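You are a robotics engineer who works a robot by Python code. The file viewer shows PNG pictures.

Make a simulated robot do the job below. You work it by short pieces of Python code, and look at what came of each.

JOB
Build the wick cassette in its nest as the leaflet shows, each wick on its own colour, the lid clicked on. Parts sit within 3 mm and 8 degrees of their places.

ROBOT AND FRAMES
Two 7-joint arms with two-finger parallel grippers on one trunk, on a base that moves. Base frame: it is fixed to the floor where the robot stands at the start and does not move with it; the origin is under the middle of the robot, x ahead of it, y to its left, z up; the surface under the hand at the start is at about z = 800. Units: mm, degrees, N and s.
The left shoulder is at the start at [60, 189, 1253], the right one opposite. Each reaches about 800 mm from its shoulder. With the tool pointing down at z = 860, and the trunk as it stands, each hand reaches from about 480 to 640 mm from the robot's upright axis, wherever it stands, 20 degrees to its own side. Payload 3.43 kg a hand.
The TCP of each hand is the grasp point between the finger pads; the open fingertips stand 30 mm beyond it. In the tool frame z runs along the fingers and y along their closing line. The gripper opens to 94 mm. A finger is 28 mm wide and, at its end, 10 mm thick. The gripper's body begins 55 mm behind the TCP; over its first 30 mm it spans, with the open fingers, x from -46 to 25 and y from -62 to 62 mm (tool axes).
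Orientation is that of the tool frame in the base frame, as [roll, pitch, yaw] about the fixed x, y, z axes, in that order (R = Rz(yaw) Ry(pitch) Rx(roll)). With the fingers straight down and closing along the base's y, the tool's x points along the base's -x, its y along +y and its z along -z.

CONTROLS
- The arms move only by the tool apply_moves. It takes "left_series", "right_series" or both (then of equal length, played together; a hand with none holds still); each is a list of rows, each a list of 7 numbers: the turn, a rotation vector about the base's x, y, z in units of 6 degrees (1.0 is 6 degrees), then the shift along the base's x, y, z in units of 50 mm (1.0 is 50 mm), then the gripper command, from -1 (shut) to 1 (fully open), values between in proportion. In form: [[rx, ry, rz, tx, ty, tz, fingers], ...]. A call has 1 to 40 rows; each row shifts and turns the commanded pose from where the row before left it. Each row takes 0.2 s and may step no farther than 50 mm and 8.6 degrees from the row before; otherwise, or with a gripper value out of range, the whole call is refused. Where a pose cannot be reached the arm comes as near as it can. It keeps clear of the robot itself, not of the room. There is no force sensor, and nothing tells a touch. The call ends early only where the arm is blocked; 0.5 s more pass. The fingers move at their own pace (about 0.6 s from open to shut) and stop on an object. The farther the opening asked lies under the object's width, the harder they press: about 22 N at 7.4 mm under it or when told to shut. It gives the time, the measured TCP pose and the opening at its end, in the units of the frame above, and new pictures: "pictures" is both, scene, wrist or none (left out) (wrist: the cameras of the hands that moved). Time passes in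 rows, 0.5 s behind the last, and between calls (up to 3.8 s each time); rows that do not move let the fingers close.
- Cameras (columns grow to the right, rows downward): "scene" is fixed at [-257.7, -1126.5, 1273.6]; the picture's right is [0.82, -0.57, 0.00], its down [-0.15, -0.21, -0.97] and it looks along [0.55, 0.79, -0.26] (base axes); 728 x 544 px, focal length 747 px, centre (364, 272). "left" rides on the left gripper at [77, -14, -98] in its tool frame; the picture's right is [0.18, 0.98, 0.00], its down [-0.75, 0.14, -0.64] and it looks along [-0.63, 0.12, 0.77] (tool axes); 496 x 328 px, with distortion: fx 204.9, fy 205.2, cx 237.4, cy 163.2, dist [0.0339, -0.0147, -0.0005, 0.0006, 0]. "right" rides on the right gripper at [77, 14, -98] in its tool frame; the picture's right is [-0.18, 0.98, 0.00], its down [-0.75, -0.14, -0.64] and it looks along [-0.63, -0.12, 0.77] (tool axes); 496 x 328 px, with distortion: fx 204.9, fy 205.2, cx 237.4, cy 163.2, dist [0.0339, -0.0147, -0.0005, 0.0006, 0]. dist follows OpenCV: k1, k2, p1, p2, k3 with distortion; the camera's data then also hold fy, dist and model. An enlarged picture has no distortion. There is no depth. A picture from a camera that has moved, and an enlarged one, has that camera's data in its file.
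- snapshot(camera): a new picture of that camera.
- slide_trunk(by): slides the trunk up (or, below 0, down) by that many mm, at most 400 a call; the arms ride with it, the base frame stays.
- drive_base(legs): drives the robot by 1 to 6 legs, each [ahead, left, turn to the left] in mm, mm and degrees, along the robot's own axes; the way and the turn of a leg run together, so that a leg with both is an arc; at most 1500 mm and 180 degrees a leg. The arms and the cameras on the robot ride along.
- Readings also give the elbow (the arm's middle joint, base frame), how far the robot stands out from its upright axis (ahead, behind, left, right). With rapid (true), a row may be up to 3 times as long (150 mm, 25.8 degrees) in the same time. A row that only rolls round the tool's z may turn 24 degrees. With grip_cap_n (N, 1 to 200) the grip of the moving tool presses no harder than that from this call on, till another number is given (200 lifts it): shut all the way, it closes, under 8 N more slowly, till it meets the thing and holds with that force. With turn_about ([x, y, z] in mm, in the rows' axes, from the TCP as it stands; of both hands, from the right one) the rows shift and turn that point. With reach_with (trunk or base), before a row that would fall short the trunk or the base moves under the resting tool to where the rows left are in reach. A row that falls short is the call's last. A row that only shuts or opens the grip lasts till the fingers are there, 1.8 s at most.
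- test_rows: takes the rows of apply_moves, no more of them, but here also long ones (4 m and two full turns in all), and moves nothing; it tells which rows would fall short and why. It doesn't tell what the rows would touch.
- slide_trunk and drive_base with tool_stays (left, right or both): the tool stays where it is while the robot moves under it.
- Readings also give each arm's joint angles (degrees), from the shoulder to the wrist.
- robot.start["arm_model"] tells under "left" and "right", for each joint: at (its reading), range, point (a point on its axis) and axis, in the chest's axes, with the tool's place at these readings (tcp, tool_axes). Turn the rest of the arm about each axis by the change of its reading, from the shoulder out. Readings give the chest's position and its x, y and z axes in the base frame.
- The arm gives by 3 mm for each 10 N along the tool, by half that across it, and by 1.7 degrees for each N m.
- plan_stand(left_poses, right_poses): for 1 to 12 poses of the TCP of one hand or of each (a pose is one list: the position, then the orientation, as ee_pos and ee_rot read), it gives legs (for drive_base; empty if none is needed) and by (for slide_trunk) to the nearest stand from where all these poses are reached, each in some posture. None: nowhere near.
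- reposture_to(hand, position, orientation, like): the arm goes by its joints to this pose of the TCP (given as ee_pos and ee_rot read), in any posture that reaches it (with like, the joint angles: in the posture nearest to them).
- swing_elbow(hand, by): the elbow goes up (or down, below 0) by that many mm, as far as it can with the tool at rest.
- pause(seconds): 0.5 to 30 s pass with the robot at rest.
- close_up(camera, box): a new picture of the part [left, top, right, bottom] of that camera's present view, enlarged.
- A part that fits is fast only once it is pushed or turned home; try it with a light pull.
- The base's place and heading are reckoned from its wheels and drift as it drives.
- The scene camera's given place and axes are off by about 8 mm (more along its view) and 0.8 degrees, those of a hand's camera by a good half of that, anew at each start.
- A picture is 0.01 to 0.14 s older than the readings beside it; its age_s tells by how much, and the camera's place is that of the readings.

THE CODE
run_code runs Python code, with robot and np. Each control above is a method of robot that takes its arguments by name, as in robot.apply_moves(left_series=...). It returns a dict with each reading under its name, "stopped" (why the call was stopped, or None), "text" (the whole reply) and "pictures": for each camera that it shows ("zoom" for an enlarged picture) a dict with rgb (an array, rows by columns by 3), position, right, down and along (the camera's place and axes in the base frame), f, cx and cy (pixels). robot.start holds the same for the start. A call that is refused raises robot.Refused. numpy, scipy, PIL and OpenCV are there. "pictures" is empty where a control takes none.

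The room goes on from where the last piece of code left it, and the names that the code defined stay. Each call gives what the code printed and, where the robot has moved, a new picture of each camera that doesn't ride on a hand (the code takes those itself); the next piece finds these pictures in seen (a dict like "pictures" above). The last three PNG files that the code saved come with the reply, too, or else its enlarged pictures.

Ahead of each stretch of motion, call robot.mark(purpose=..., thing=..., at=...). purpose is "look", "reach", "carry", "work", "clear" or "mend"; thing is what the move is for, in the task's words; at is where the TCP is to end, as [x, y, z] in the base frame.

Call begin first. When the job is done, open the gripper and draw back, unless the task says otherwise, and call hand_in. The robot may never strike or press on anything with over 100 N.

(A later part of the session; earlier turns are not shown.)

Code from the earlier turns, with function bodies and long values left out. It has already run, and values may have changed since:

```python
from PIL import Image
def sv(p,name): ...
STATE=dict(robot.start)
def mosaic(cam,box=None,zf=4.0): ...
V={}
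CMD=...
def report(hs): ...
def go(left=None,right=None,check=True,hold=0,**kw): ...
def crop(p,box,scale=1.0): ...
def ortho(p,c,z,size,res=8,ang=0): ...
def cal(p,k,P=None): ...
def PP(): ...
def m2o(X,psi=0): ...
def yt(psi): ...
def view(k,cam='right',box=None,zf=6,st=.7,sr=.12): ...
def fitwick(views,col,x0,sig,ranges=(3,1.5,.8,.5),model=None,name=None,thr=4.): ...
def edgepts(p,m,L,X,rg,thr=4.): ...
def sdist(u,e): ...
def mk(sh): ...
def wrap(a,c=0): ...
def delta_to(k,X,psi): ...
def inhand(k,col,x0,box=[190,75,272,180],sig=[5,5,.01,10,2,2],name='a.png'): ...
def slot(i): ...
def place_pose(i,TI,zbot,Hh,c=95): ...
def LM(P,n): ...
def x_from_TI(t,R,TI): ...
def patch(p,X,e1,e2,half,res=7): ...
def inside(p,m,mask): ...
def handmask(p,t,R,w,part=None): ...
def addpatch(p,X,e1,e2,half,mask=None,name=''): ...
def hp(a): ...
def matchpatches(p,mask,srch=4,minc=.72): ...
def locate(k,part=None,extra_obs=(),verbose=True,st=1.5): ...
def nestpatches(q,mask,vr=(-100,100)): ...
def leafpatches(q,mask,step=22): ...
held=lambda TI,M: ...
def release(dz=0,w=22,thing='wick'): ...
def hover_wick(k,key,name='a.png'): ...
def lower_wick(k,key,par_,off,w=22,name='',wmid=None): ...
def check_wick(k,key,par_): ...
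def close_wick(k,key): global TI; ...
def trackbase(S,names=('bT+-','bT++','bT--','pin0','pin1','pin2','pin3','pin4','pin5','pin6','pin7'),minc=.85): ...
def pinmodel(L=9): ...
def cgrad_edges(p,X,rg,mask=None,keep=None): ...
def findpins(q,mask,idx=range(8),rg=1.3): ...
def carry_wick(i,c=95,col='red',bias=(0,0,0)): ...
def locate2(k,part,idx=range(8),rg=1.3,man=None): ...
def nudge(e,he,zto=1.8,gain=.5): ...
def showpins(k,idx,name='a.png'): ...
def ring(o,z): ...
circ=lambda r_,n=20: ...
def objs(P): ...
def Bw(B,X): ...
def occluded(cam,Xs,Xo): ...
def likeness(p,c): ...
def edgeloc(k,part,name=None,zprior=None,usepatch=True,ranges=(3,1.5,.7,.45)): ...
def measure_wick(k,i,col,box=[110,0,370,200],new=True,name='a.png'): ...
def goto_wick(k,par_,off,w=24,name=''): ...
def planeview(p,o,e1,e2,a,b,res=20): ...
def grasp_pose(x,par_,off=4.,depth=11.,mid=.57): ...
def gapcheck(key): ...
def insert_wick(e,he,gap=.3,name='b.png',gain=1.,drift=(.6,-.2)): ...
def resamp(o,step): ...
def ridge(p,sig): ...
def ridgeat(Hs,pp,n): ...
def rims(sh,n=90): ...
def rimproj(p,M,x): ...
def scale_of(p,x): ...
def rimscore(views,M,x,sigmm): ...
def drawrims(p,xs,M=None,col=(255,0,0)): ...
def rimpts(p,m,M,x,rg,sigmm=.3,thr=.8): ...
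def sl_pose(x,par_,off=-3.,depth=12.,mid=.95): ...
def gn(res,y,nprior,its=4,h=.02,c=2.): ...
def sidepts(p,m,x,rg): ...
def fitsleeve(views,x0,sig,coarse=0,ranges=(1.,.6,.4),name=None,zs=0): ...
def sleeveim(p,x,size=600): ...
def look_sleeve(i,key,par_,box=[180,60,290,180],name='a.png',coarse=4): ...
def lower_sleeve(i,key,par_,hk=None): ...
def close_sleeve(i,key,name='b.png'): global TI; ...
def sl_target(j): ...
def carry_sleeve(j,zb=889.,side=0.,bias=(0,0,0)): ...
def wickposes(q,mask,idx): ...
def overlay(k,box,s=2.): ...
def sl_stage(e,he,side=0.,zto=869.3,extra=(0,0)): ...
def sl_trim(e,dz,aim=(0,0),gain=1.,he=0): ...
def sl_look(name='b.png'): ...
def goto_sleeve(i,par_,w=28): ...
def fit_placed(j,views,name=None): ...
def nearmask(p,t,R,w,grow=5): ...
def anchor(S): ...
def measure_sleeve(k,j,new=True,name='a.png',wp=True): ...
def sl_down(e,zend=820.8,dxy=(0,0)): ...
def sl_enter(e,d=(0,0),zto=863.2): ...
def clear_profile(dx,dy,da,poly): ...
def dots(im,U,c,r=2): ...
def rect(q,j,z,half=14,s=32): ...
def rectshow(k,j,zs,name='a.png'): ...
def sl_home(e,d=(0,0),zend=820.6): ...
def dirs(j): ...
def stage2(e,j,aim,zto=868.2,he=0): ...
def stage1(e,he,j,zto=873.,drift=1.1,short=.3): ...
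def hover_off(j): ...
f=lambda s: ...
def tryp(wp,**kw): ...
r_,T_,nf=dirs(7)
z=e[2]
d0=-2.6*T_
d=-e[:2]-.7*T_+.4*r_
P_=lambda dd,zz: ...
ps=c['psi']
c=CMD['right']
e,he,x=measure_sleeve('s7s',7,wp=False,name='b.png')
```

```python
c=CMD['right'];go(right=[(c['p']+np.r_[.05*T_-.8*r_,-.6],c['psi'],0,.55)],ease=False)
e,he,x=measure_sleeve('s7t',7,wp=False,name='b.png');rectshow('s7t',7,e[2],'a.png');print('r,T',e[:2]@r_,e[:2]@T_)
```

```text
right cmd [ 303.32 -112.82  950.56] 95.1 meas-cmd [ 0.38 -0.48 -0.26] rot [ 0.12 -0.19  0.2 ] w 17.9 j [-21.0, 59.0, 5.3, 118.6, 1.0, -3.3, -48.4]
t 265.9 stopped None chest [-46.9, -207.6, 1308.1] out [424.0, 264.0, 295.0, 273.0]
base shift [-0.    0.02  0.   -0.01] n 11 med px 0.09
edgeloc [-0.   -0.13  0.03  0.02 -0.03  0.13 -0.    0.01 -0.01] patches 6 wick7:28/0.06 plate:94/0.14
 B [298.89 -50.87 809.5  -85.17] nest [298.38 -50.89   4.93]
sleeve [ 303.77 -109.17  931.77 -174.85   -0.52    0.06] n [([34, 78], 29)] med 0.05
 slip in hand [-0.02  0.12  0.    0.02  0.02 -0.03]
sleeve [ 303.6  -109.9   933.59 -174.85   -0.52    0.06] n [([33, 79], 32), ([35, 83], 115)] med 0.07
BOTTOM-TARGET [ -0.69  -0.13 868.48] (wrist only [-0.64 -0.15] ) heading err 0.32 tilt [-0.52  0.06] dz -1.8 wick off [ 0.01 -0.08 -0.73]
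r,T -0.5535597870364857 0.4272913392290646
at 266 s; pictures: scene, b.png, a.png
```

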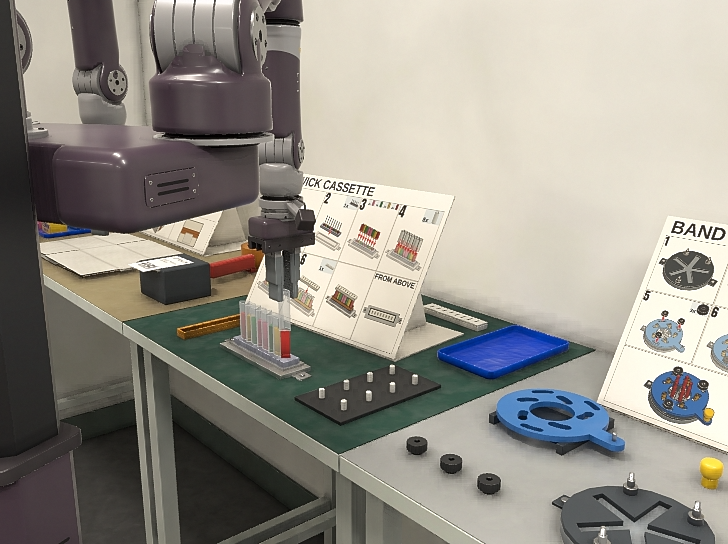

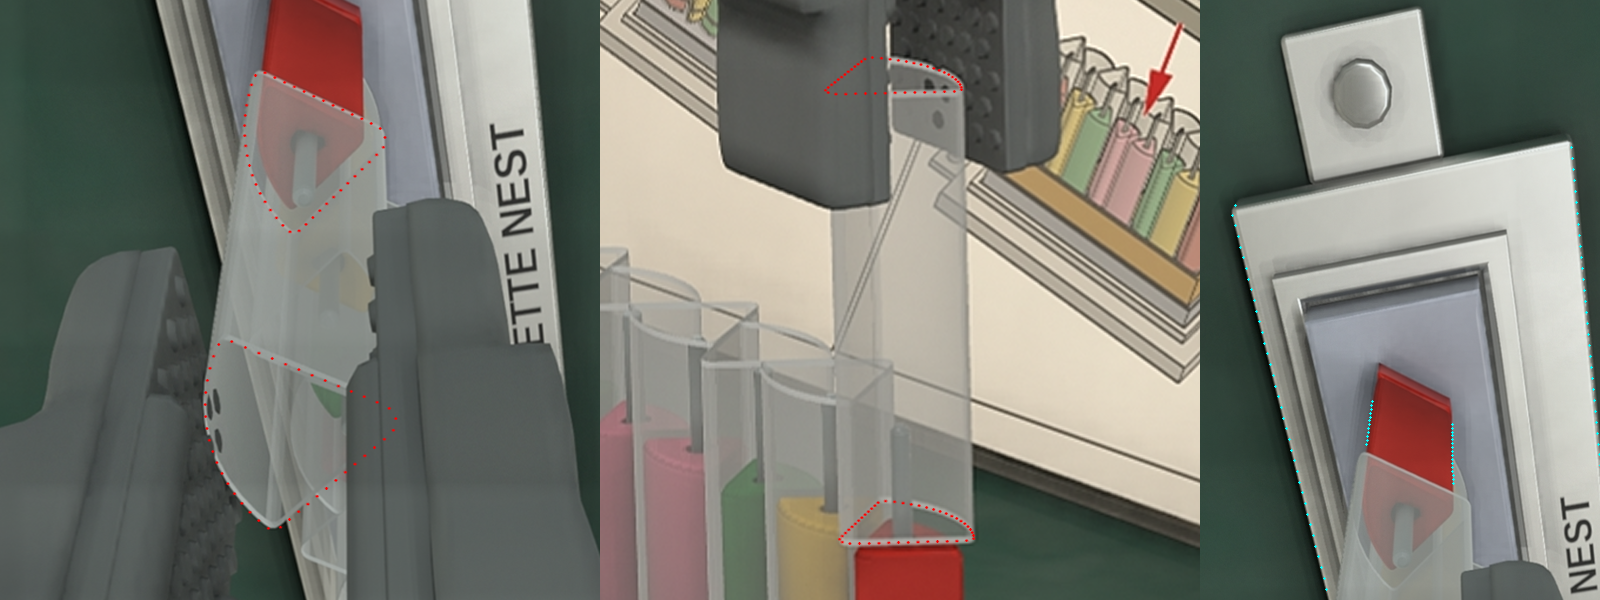

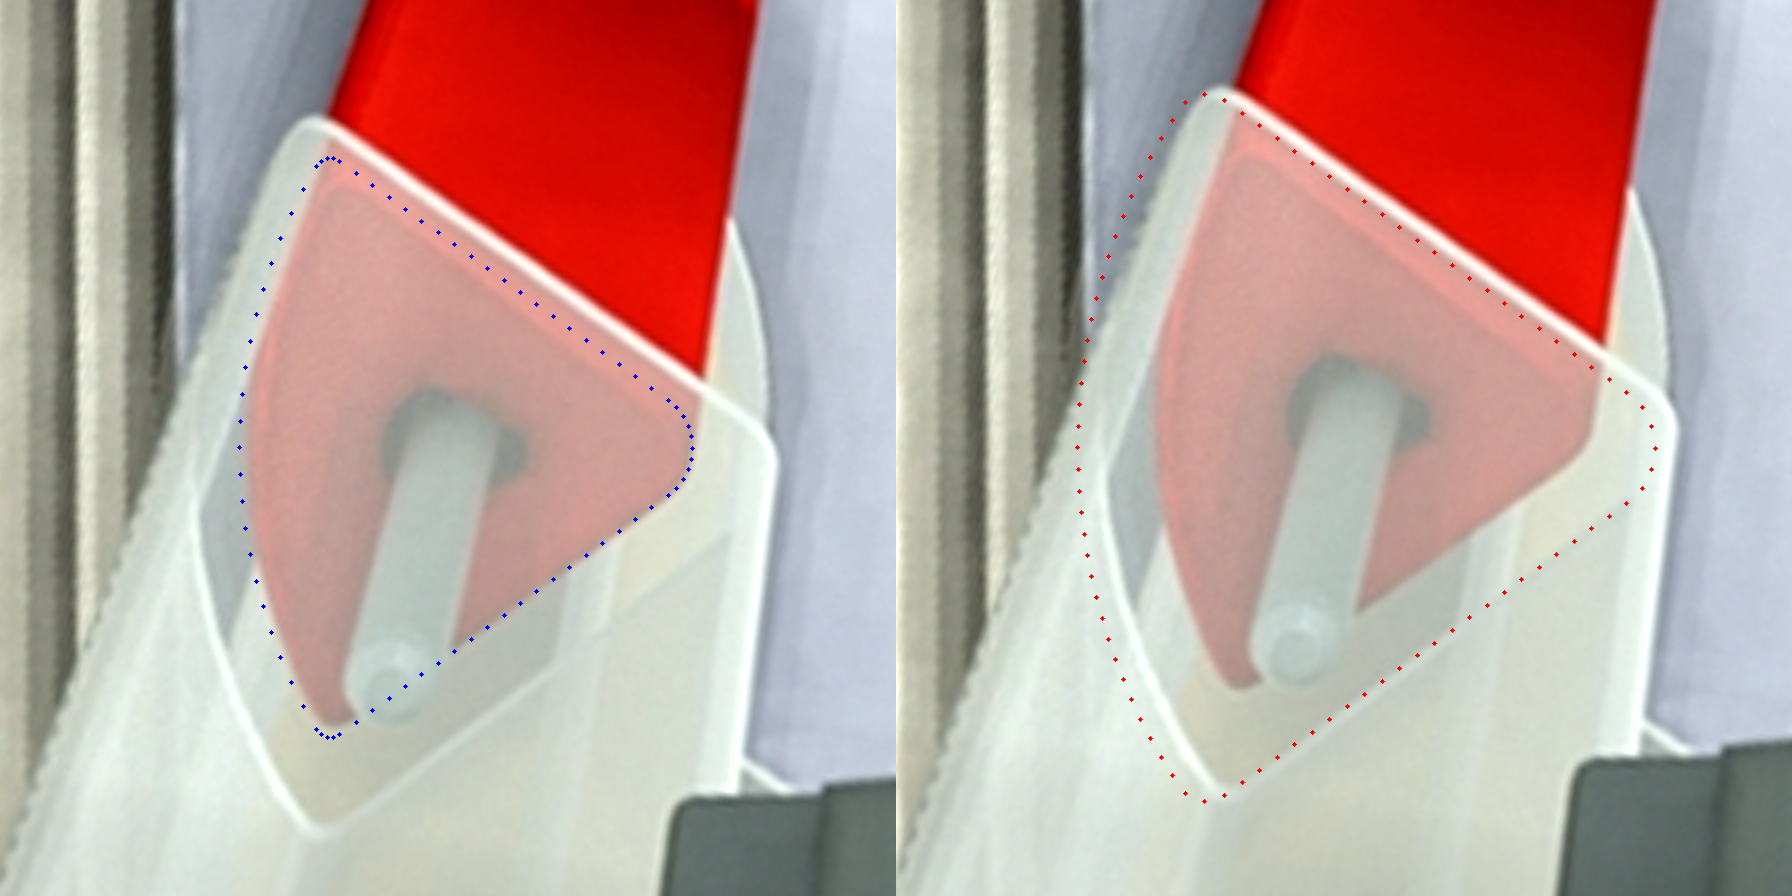

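```python
c=CMD['right'];go(right=[(c['p']+np.r_[.45*r_,-1.3],c['psi'],0,.7)],ease=False)
e,he,x=measure_sleeve('s7u',7,wp=False,name='b.png');rectshow('s7u',7,e[2],'a.png');print('r,T',e[:2]@r_,e[:2]@T_)
```

```text
right cmd [ 303.62 -112.49  949.26] 95.1 meas-cmd [ 0.38 -0.31  0.24] rot [ 0.12 -0.19  0.2 ] w 17.9 j [-21.0, 59.2, 5.4, 118.5, 0.9, -3.4, -48.3]
t 266.6 stopped None chest [-46.9, -207.6, 1308.1] out [424.0, 264.0, 295.0, 273.0]
base shift [0.01 0.02 0.   0.01] n 11 med px 0.08
edgeloc [-0.54 -0.87 -0.55 -0.02 -0.    0.13 -0.01  0.   -0.01] patches 6 wick7:25/0.05 plate:97/0.16
 B [298.89 -50.85 809.5  -85.17] nest [298.38 -50.89   4.93]
sleeve [ 303.67 -109.38  930.59 -174.94   -0.58    0.1 ] n [([38, 77], 31)] med 0.05
 slip in hand [-0.02  0.15  0.   -0.06 -0.01 -0.03]
sleeve [ 303.54 -110.    931.99 -174.94   -0.58    0.1 ] n [([38, 80], 31), ([35, 86], 113)] med 0.07
BOTTOM-TARGET [ -0.79  -0.34 866.88] (wrist only [-0.75 -0.3 ] ) heading err 0.23 tilt [-0.58  0.1 ] dz -1.4 wick off [ 0.01 -0.08 -0.73]
r,T -0.774829092614856 0.36773555713036876
at 267 s; pictures: scene, b.png, a.png
```

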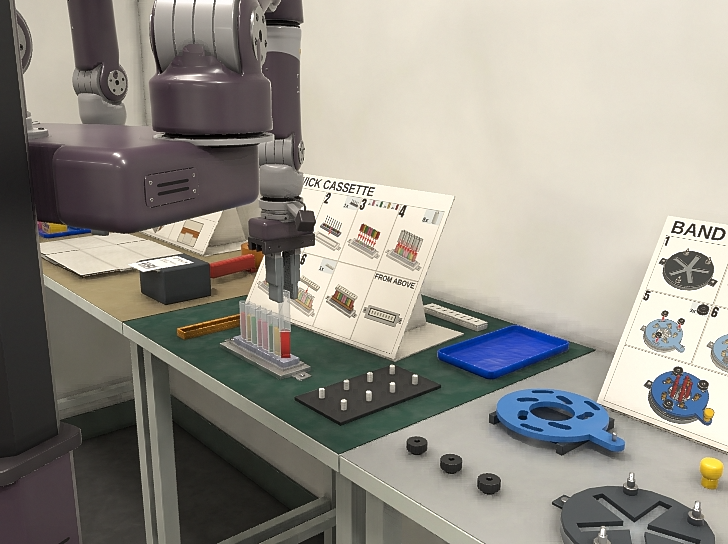

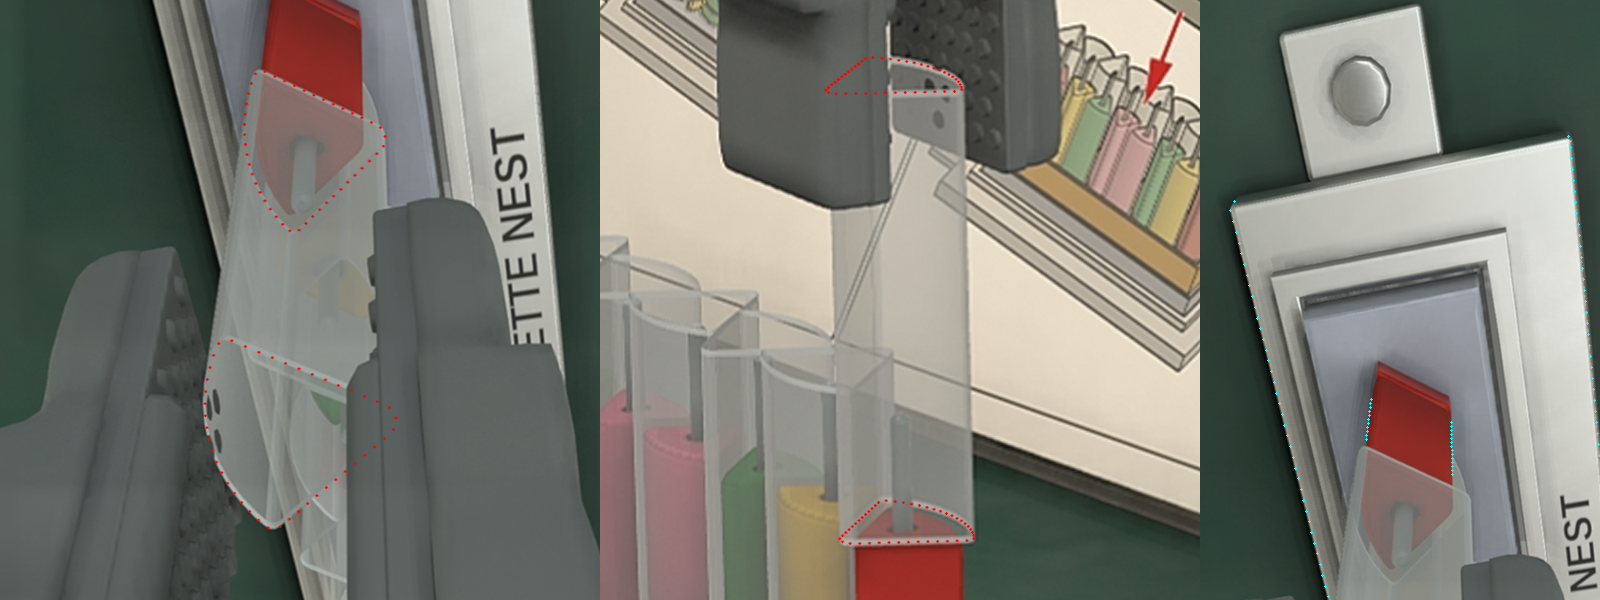

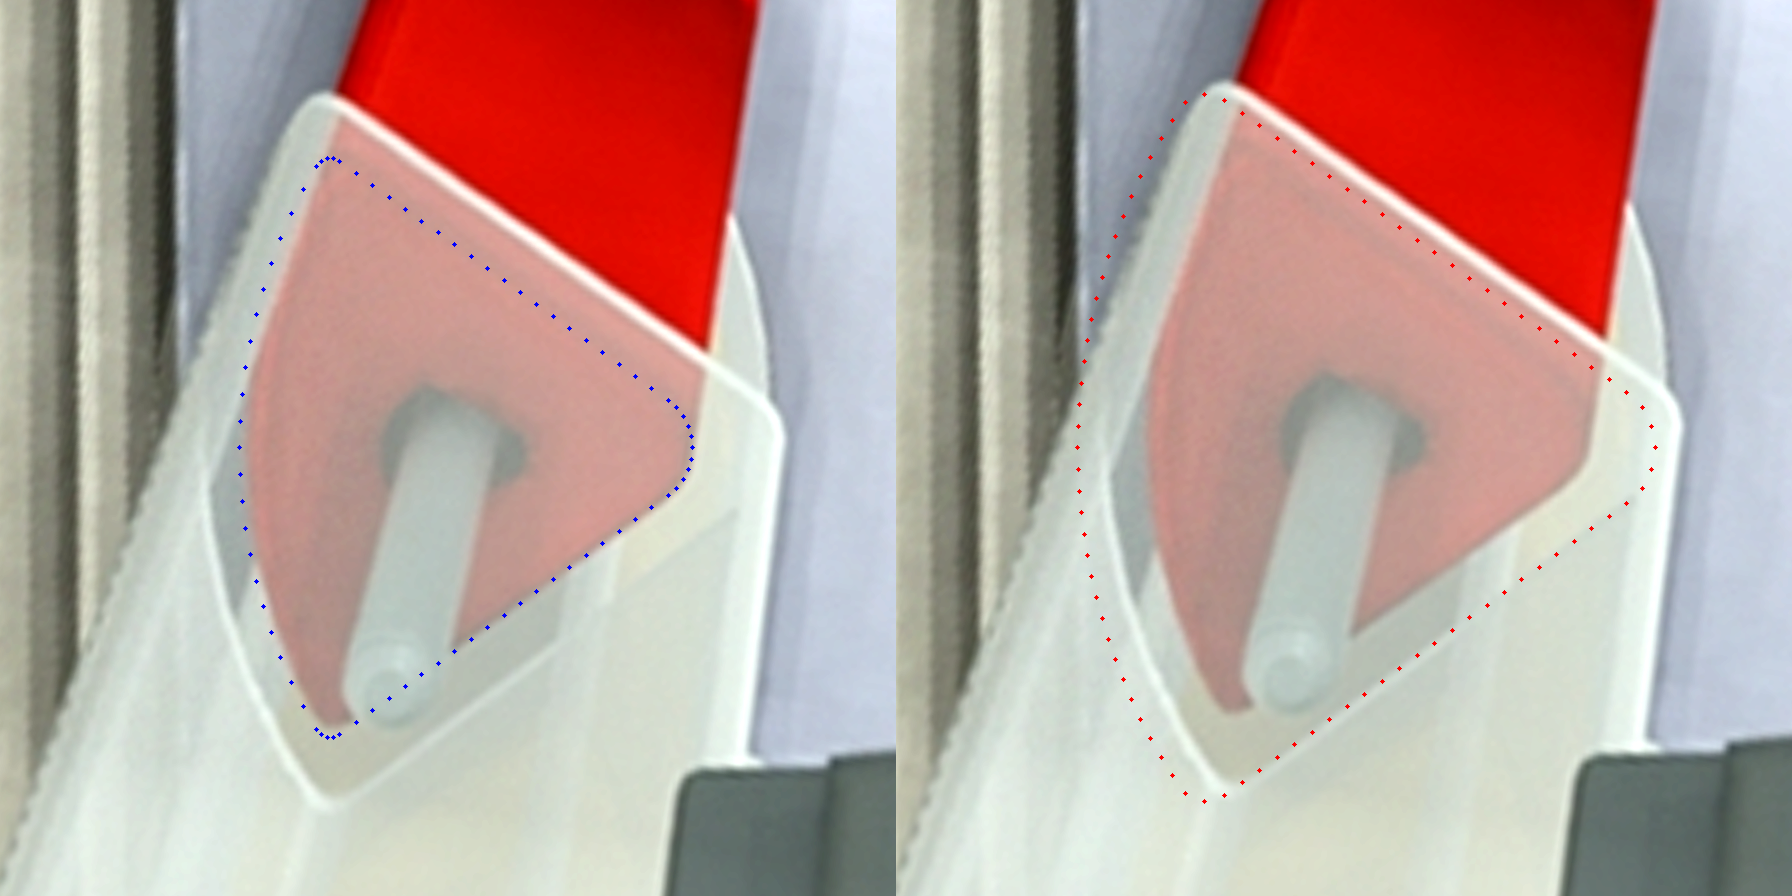

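```python
c=CMD['right'];p=c['p']+np.r_[.7*r_,-.1];go(right=[(p,c['psi'],0,.4),(p-[0,0,.6],c['psi'],0,.7),(p-[0,0,3.],c['psi'],0,1.3)],ease=False)
e,he,x=measure_sleeve('s7v',7,wp=False,name='b.png');print('r,T',e[:2]@r_,e[:2]@T_)
if e[2]<865.5: sl_home(e,-.6*e[:2],zend=820.3);sl_look('a.png')
else: rectshow('s7v',7,e[2],'a.png')
```

```text
right cmd [ 304.08 -111.96  946.16] 95.1 meas-cmd [ 1.22 -0.54 -0.86] rot [ 0.11 -0.09  0.2 ] w 17.9 j [-21.0, 60.1, 5.3, 117.5, 1.1, -3.1, -48.5]
t 267.8 stopped None chest [-47.0, -207.8, 1308.1] out [426.0, 264.0, 295.0, 273.0]
base shift [ 1.19  0.72  0.   -0.34] n 10 med px 0.33
edgeloc [-0.9  -0.41 -0.48 -0.    0.    0.14 -0.02 -0.01 -0.01] patches 6 wick7:21/0.12 plate:98/0.17
 B [300.06 -50.14 809.5  -85.52] nest [298.38 -50.89   4.93]
sleeve [ 305.04 -108.24  926.25 -174.87   -0.69    0.24] n [([38, 79], 31)] med 0.04
 slip in hand [-0.01  0.14  0.    0.   -0.12  0.01]
sleeve [ 304.82 -108.84  927.8  -174.87   -0.69    0.24] n [([35, 78], 31), ([35, 62], 112)] med 0.09
BOTTOM-TARGET [ -0.47   0.03 862.7 ] (wrist only [-0.34  0.04] ) heading err 0.65 tilt [-0.69  0.24] dz -1.4 wick off [ 0.01 -0.08 -0.73]
r,T -0.29213262098480114 0.3695961860693479
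right cmd [ 304.37 -111.98  903.76] 95.1 meas-cmd [ 1.93 -0.82 -0.66] rot [ 0.11 -0.09  0.2 ] w 17.9 j [-21.0, 67.0, 6.8, 111.7, 0.1, -5.7, -47.5]
t 269.7 stopped None chest [-47.0, -207.7, 1308.1] out [432.0, 264.0, 295.0, 273.0]
base shift [-0.55 -0.47  0.    0.16] n 8 med px 0.40
at 270 s; pictures: scene, b.png, a.png
```

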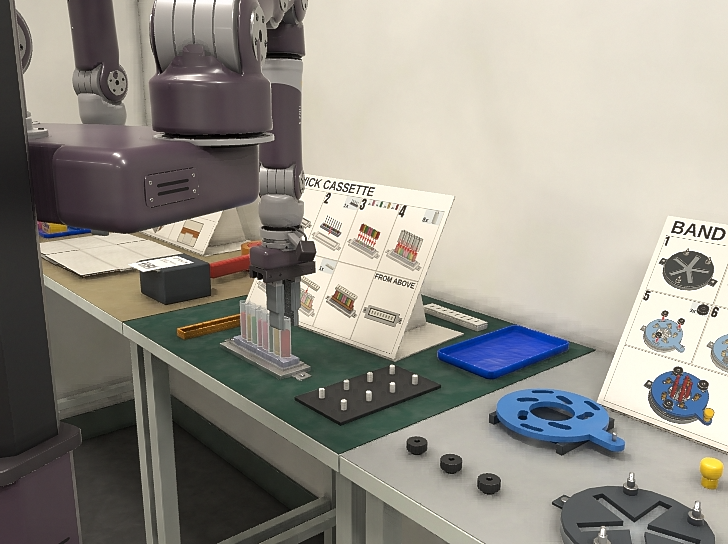

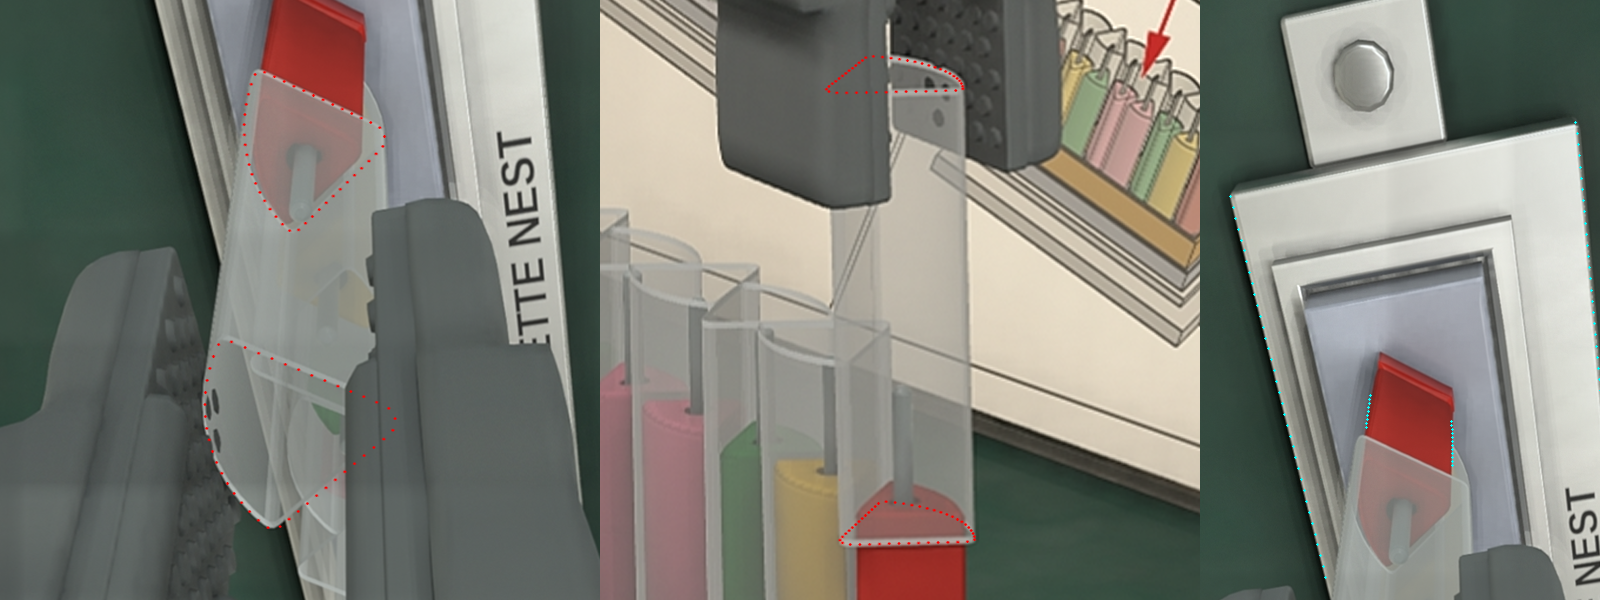

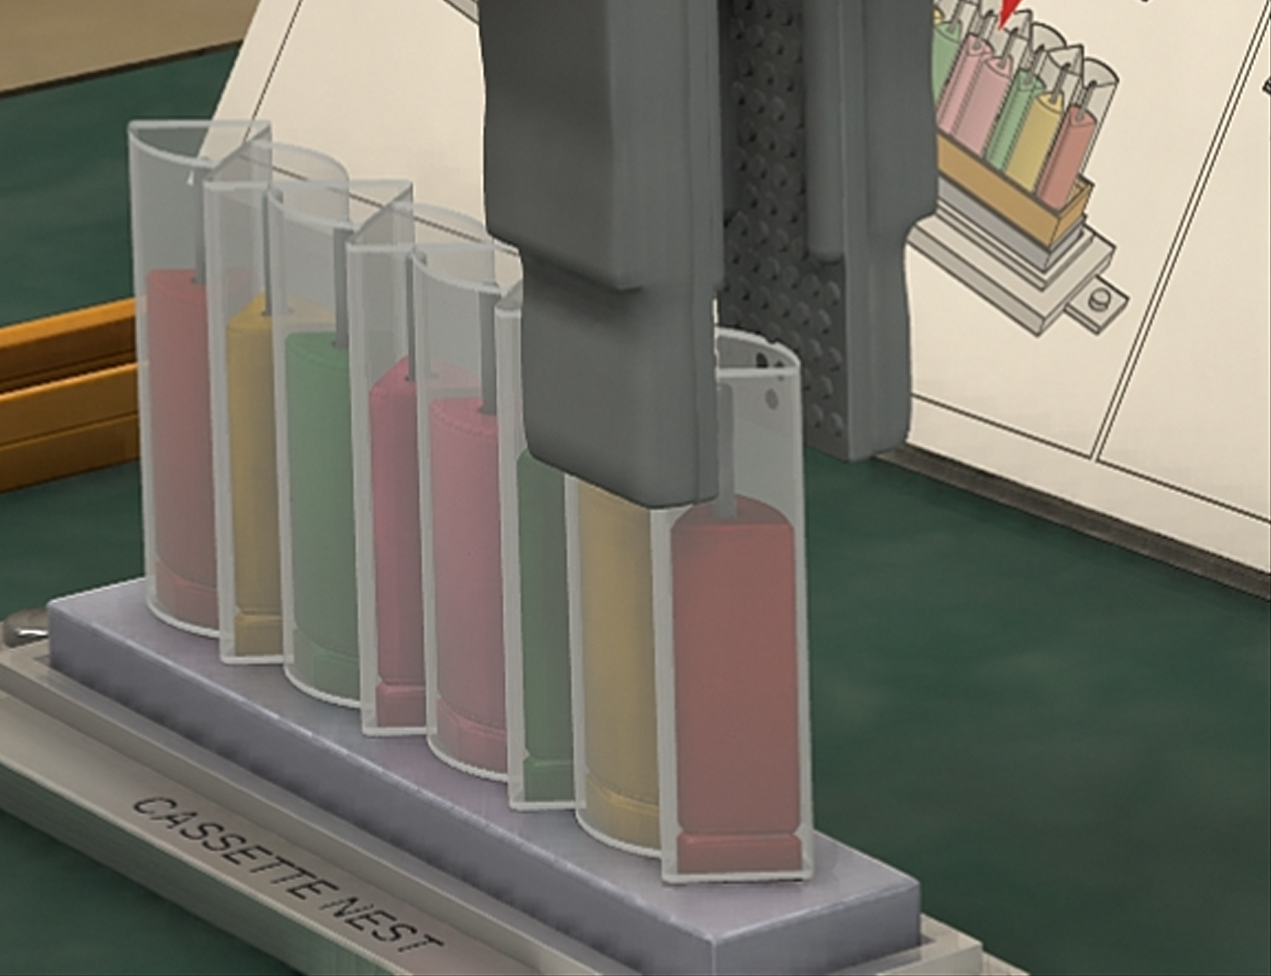

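```python
print([ (k,V[k]['cam'],V[k]['rgb'].shape) for k in V if k[0]=='L']);print(PP()['f'],{k:v for k,v in PP().items() if k in('fd','p','pd','bd','z0','l','ld')})
S=mosaic('scene',[170,305,262,350],6);sv(crop(S,[0,0,S['rgb'].shape[1],S['rgb'].shape[0]],3),'a.png')
r=robot.snapshot(camera='left');Image.fromarray(r['pictures']['left']['rgb']).resize((992,656)).save('b.png')
```

```text
[('L0', 'left', (951, 1969, 3)), ('L1', 'left', (996, 2192, 3)), ('L2', 'left', (993, 1695, 3)), ('L3', 'left', (992, 1101, 3)), ('L4', 'left', (999, 2479, 3)), ('L5', 'left', (646, 1104, 3)), ('L6', 'left', (793, 1971, 3))]
[294.47 133.31   4.96] {'z0': array([801.05]), 'bd': array([77.82, 15.35, 10.74]), 'fd': array([75.39, 14.1 , 13.31]), 'pd': array([-33.54,  25.8 ,  94.84,   6.56])}
at 270 s; pictures: b.png
```

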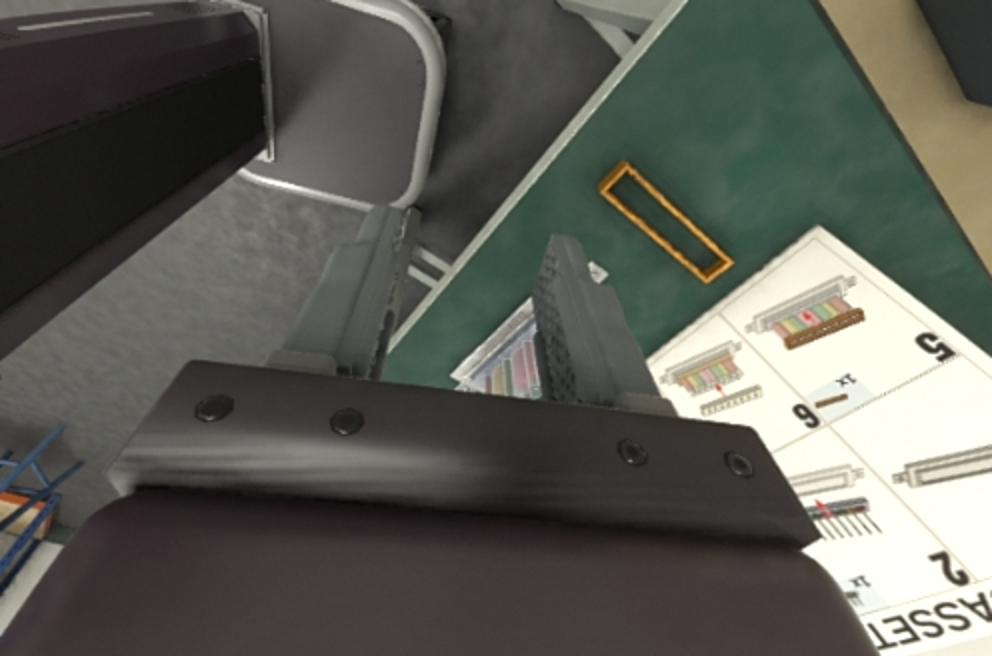

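```python
Image.fromarray(S['rgb']).resize((S['rgb'].shape[1]*3,S['rgb'].shape[0]*3),Image.LANCZOS).save('a.png')
out=[]
for k in ('L1','L2','L6'):
    q=cal(V[k],k);print(k,q['position'])
    out.append(np.rot90(ortho(q,PP()['f'][:2],814.3,(180,50),10,PP()['f'][2])))
Image.fromarray(np.vstack(out)).save('b.png')
qL=view('F0','left',box=[285,65,385,155],zf=6);print(qL['position']);Image.fromarray(qL['rgb']).resize((1200,1080),Image.LANCZOS).save('c.png')
```

```text
L1 [ 186.75  196.57 1032.57]
L2 [195.9  188.42 933.95]
L6 [ 247.97  265.09 1090.54]
[  52.13  142.31 1151.44]
at 270 s; pictures: b.png, c.png
```

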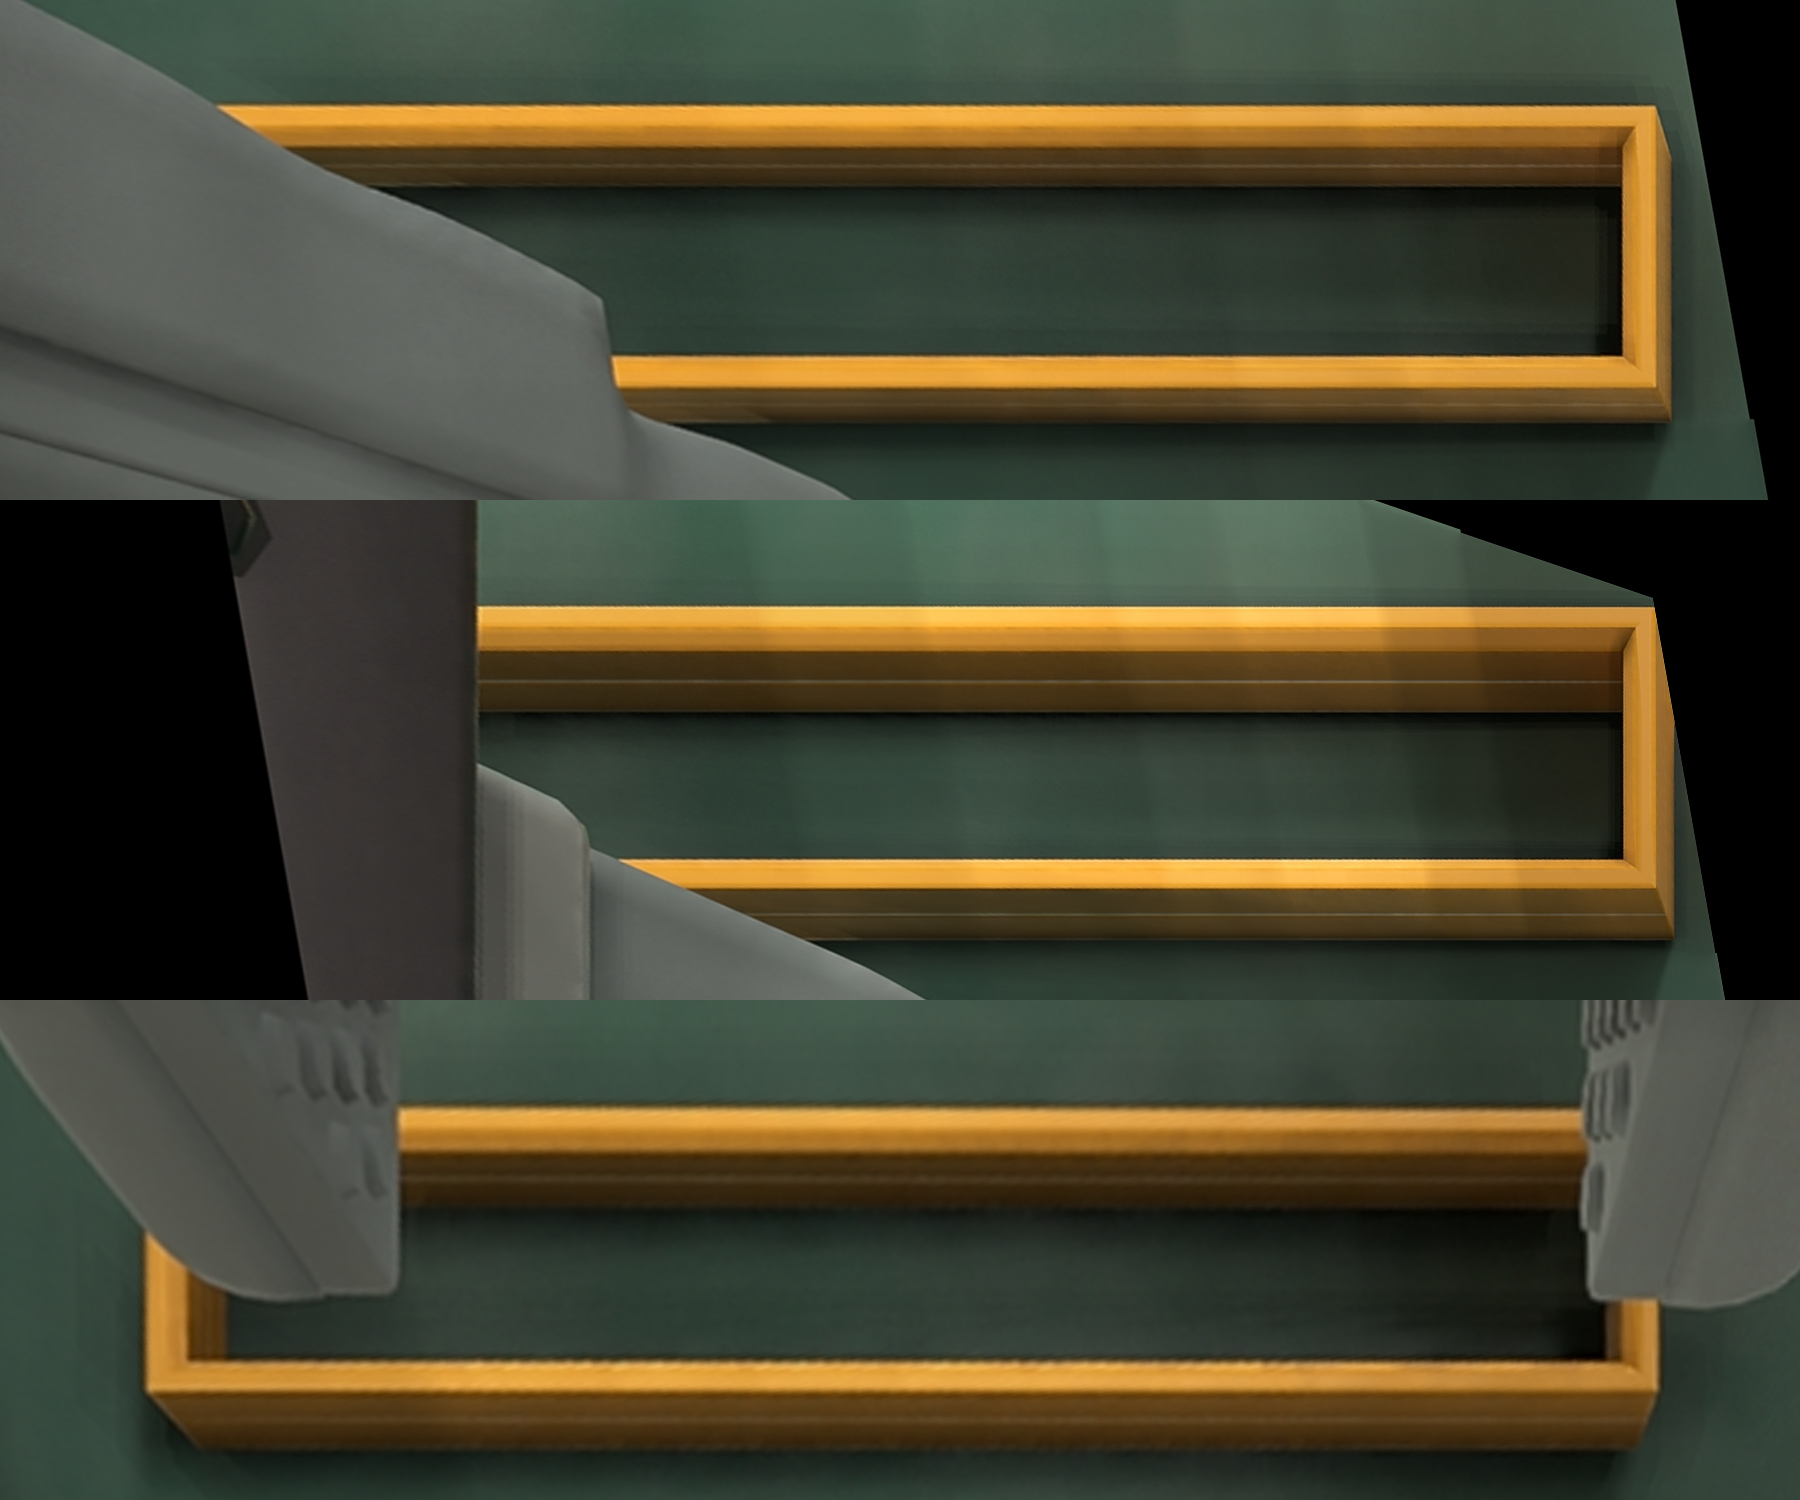

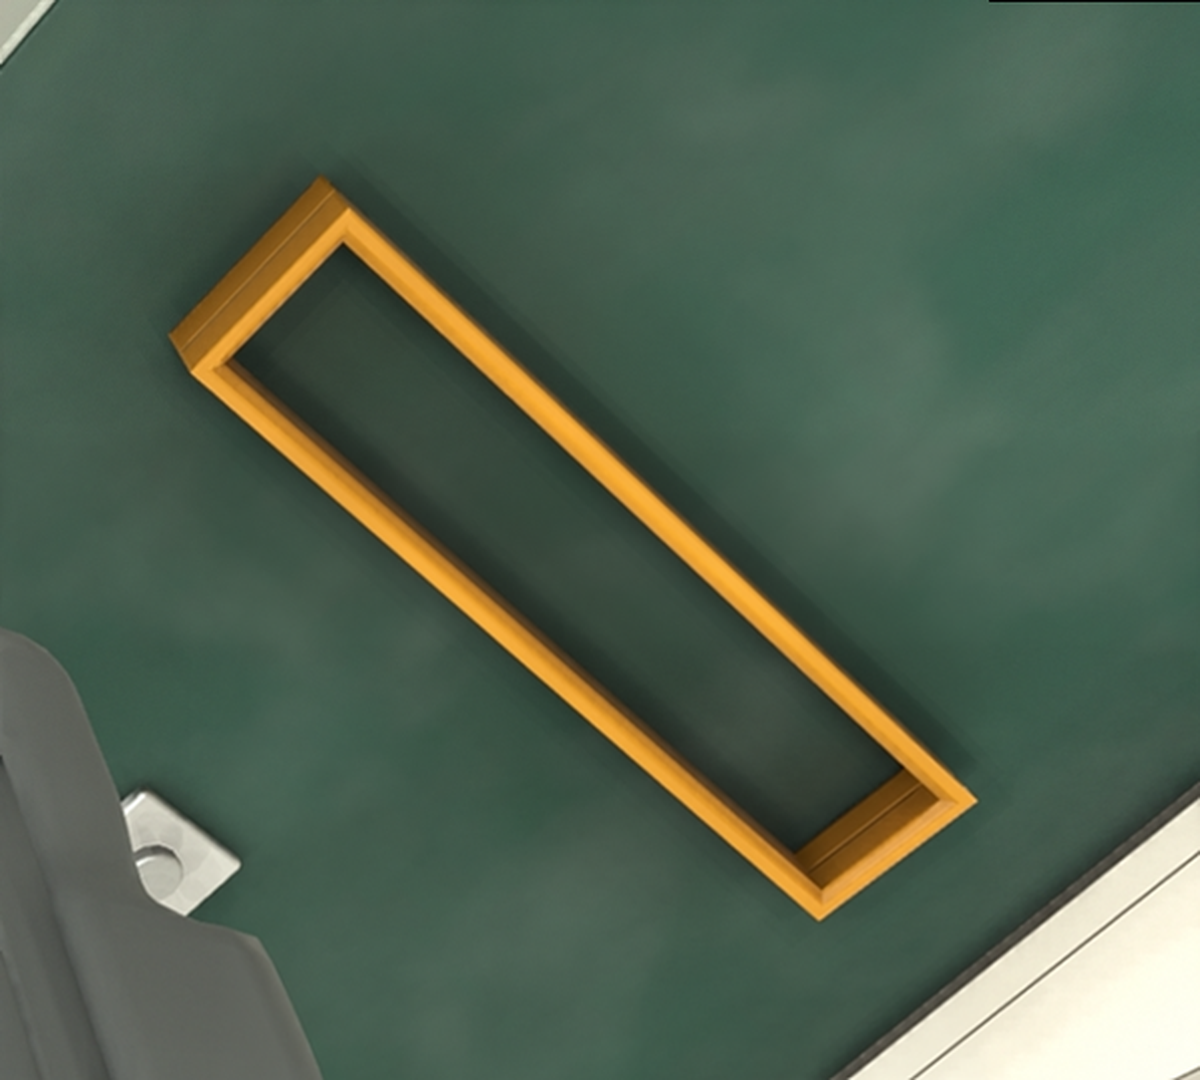

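```python
print(STATE['left_ee_pos'],STATE['left_ee_rot'],STATE['left_joint angles'],STATE["left joints allow a turn about the tool's z of"]);report(['left'])
release(-.5,25,'clear sleeve on its wick')
F=PP()['f'];Xf,psf=m2o(np.r_[F[:2],872.],F[2]);c=CMD['right'];p=c['p'].copy();cl=CMD['left'];pl=cl['p'].copy()
robot.mark(purpose='reach',thing='orange frame',at=list(map(float,Xf-[0,0,38])))
go(right=[(p+[0,0,24],95,25,16),(p+[8,-35,46],95,27),((400,-280,960),95,44)],
   left=[(pl*.25+Xf*.75+[0,0,10],cl['psi']*.1+psf*.9,46),(Xf+[0,0,12],psf,44,30),(Xf,psf,44,12)],om=8.4)
qL=view('F1','left',zf=4);Image.fromarray(qL['rgb']).save('a.png');sl_look()
```

```text
[104.0, 84.1, 1050.7] [-180.0, -0.1, 121.8] [0.7, 0.3, 57.2, 118.8, -1.1, 3.5, -84.9] [250.0, -360.0]
left cmd [ 102.37   84.22 1050.4 ] -58.2 meas-cmd [ 1.63 -0.12  0.3 ] rot [0.17 0.11 0.  ] w 50.3 j [0.7, 0.3, 57.2, 118.8, -1.1, 3.5, -84.9]
t 269.7 stopped None chest [-47.0, -207.7, 1308.1] out [432.0, 264.0, 295.0, 273.0]
right cmd [ 304.37 -111.98  903.26] 95.1 meas-cmd [ 1.23 -0.72 -1.06] rot [-0.09 -0.11 -0.3 ] w 24.7 j [-21.0, 67.2, 6.8, 111.5, 0.6, -5.7, -47.4]
t 270.7 stopped None chest [-46.8, -207.5, 1308.0] out [433.0, 264.0, 295.0, 273.0]
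left cmd [295.75 130.95 871.99] 4.8 meas-cmd [ 0.95 -0.15  0.11] rot [ 0.07  0.41 -0.3 ] w 44.4 j [-6.1, 58.1, 46.1, 56.7, -0.6, 19.4, -15.8]
right cmd [ 400. -280.  960.] 95.0 meas-cmd [ 2.  -1.8 -0.7] rot [ 0.39  0.13 -0.2 ] w 43.8 j [15.1, 57.3, 5.7, 119.1, -7.9, -2.2, -75.1]
t 273.9 stopped None chest [-44.6, -206.9, 1311.6] out [509.0, 264.0, 260.0, 364.0]
base shift [-0.96 -0.85  0.    0.22] n 9 med px 0.59
at 274 s; pictures: scene, a.png, b.png
```

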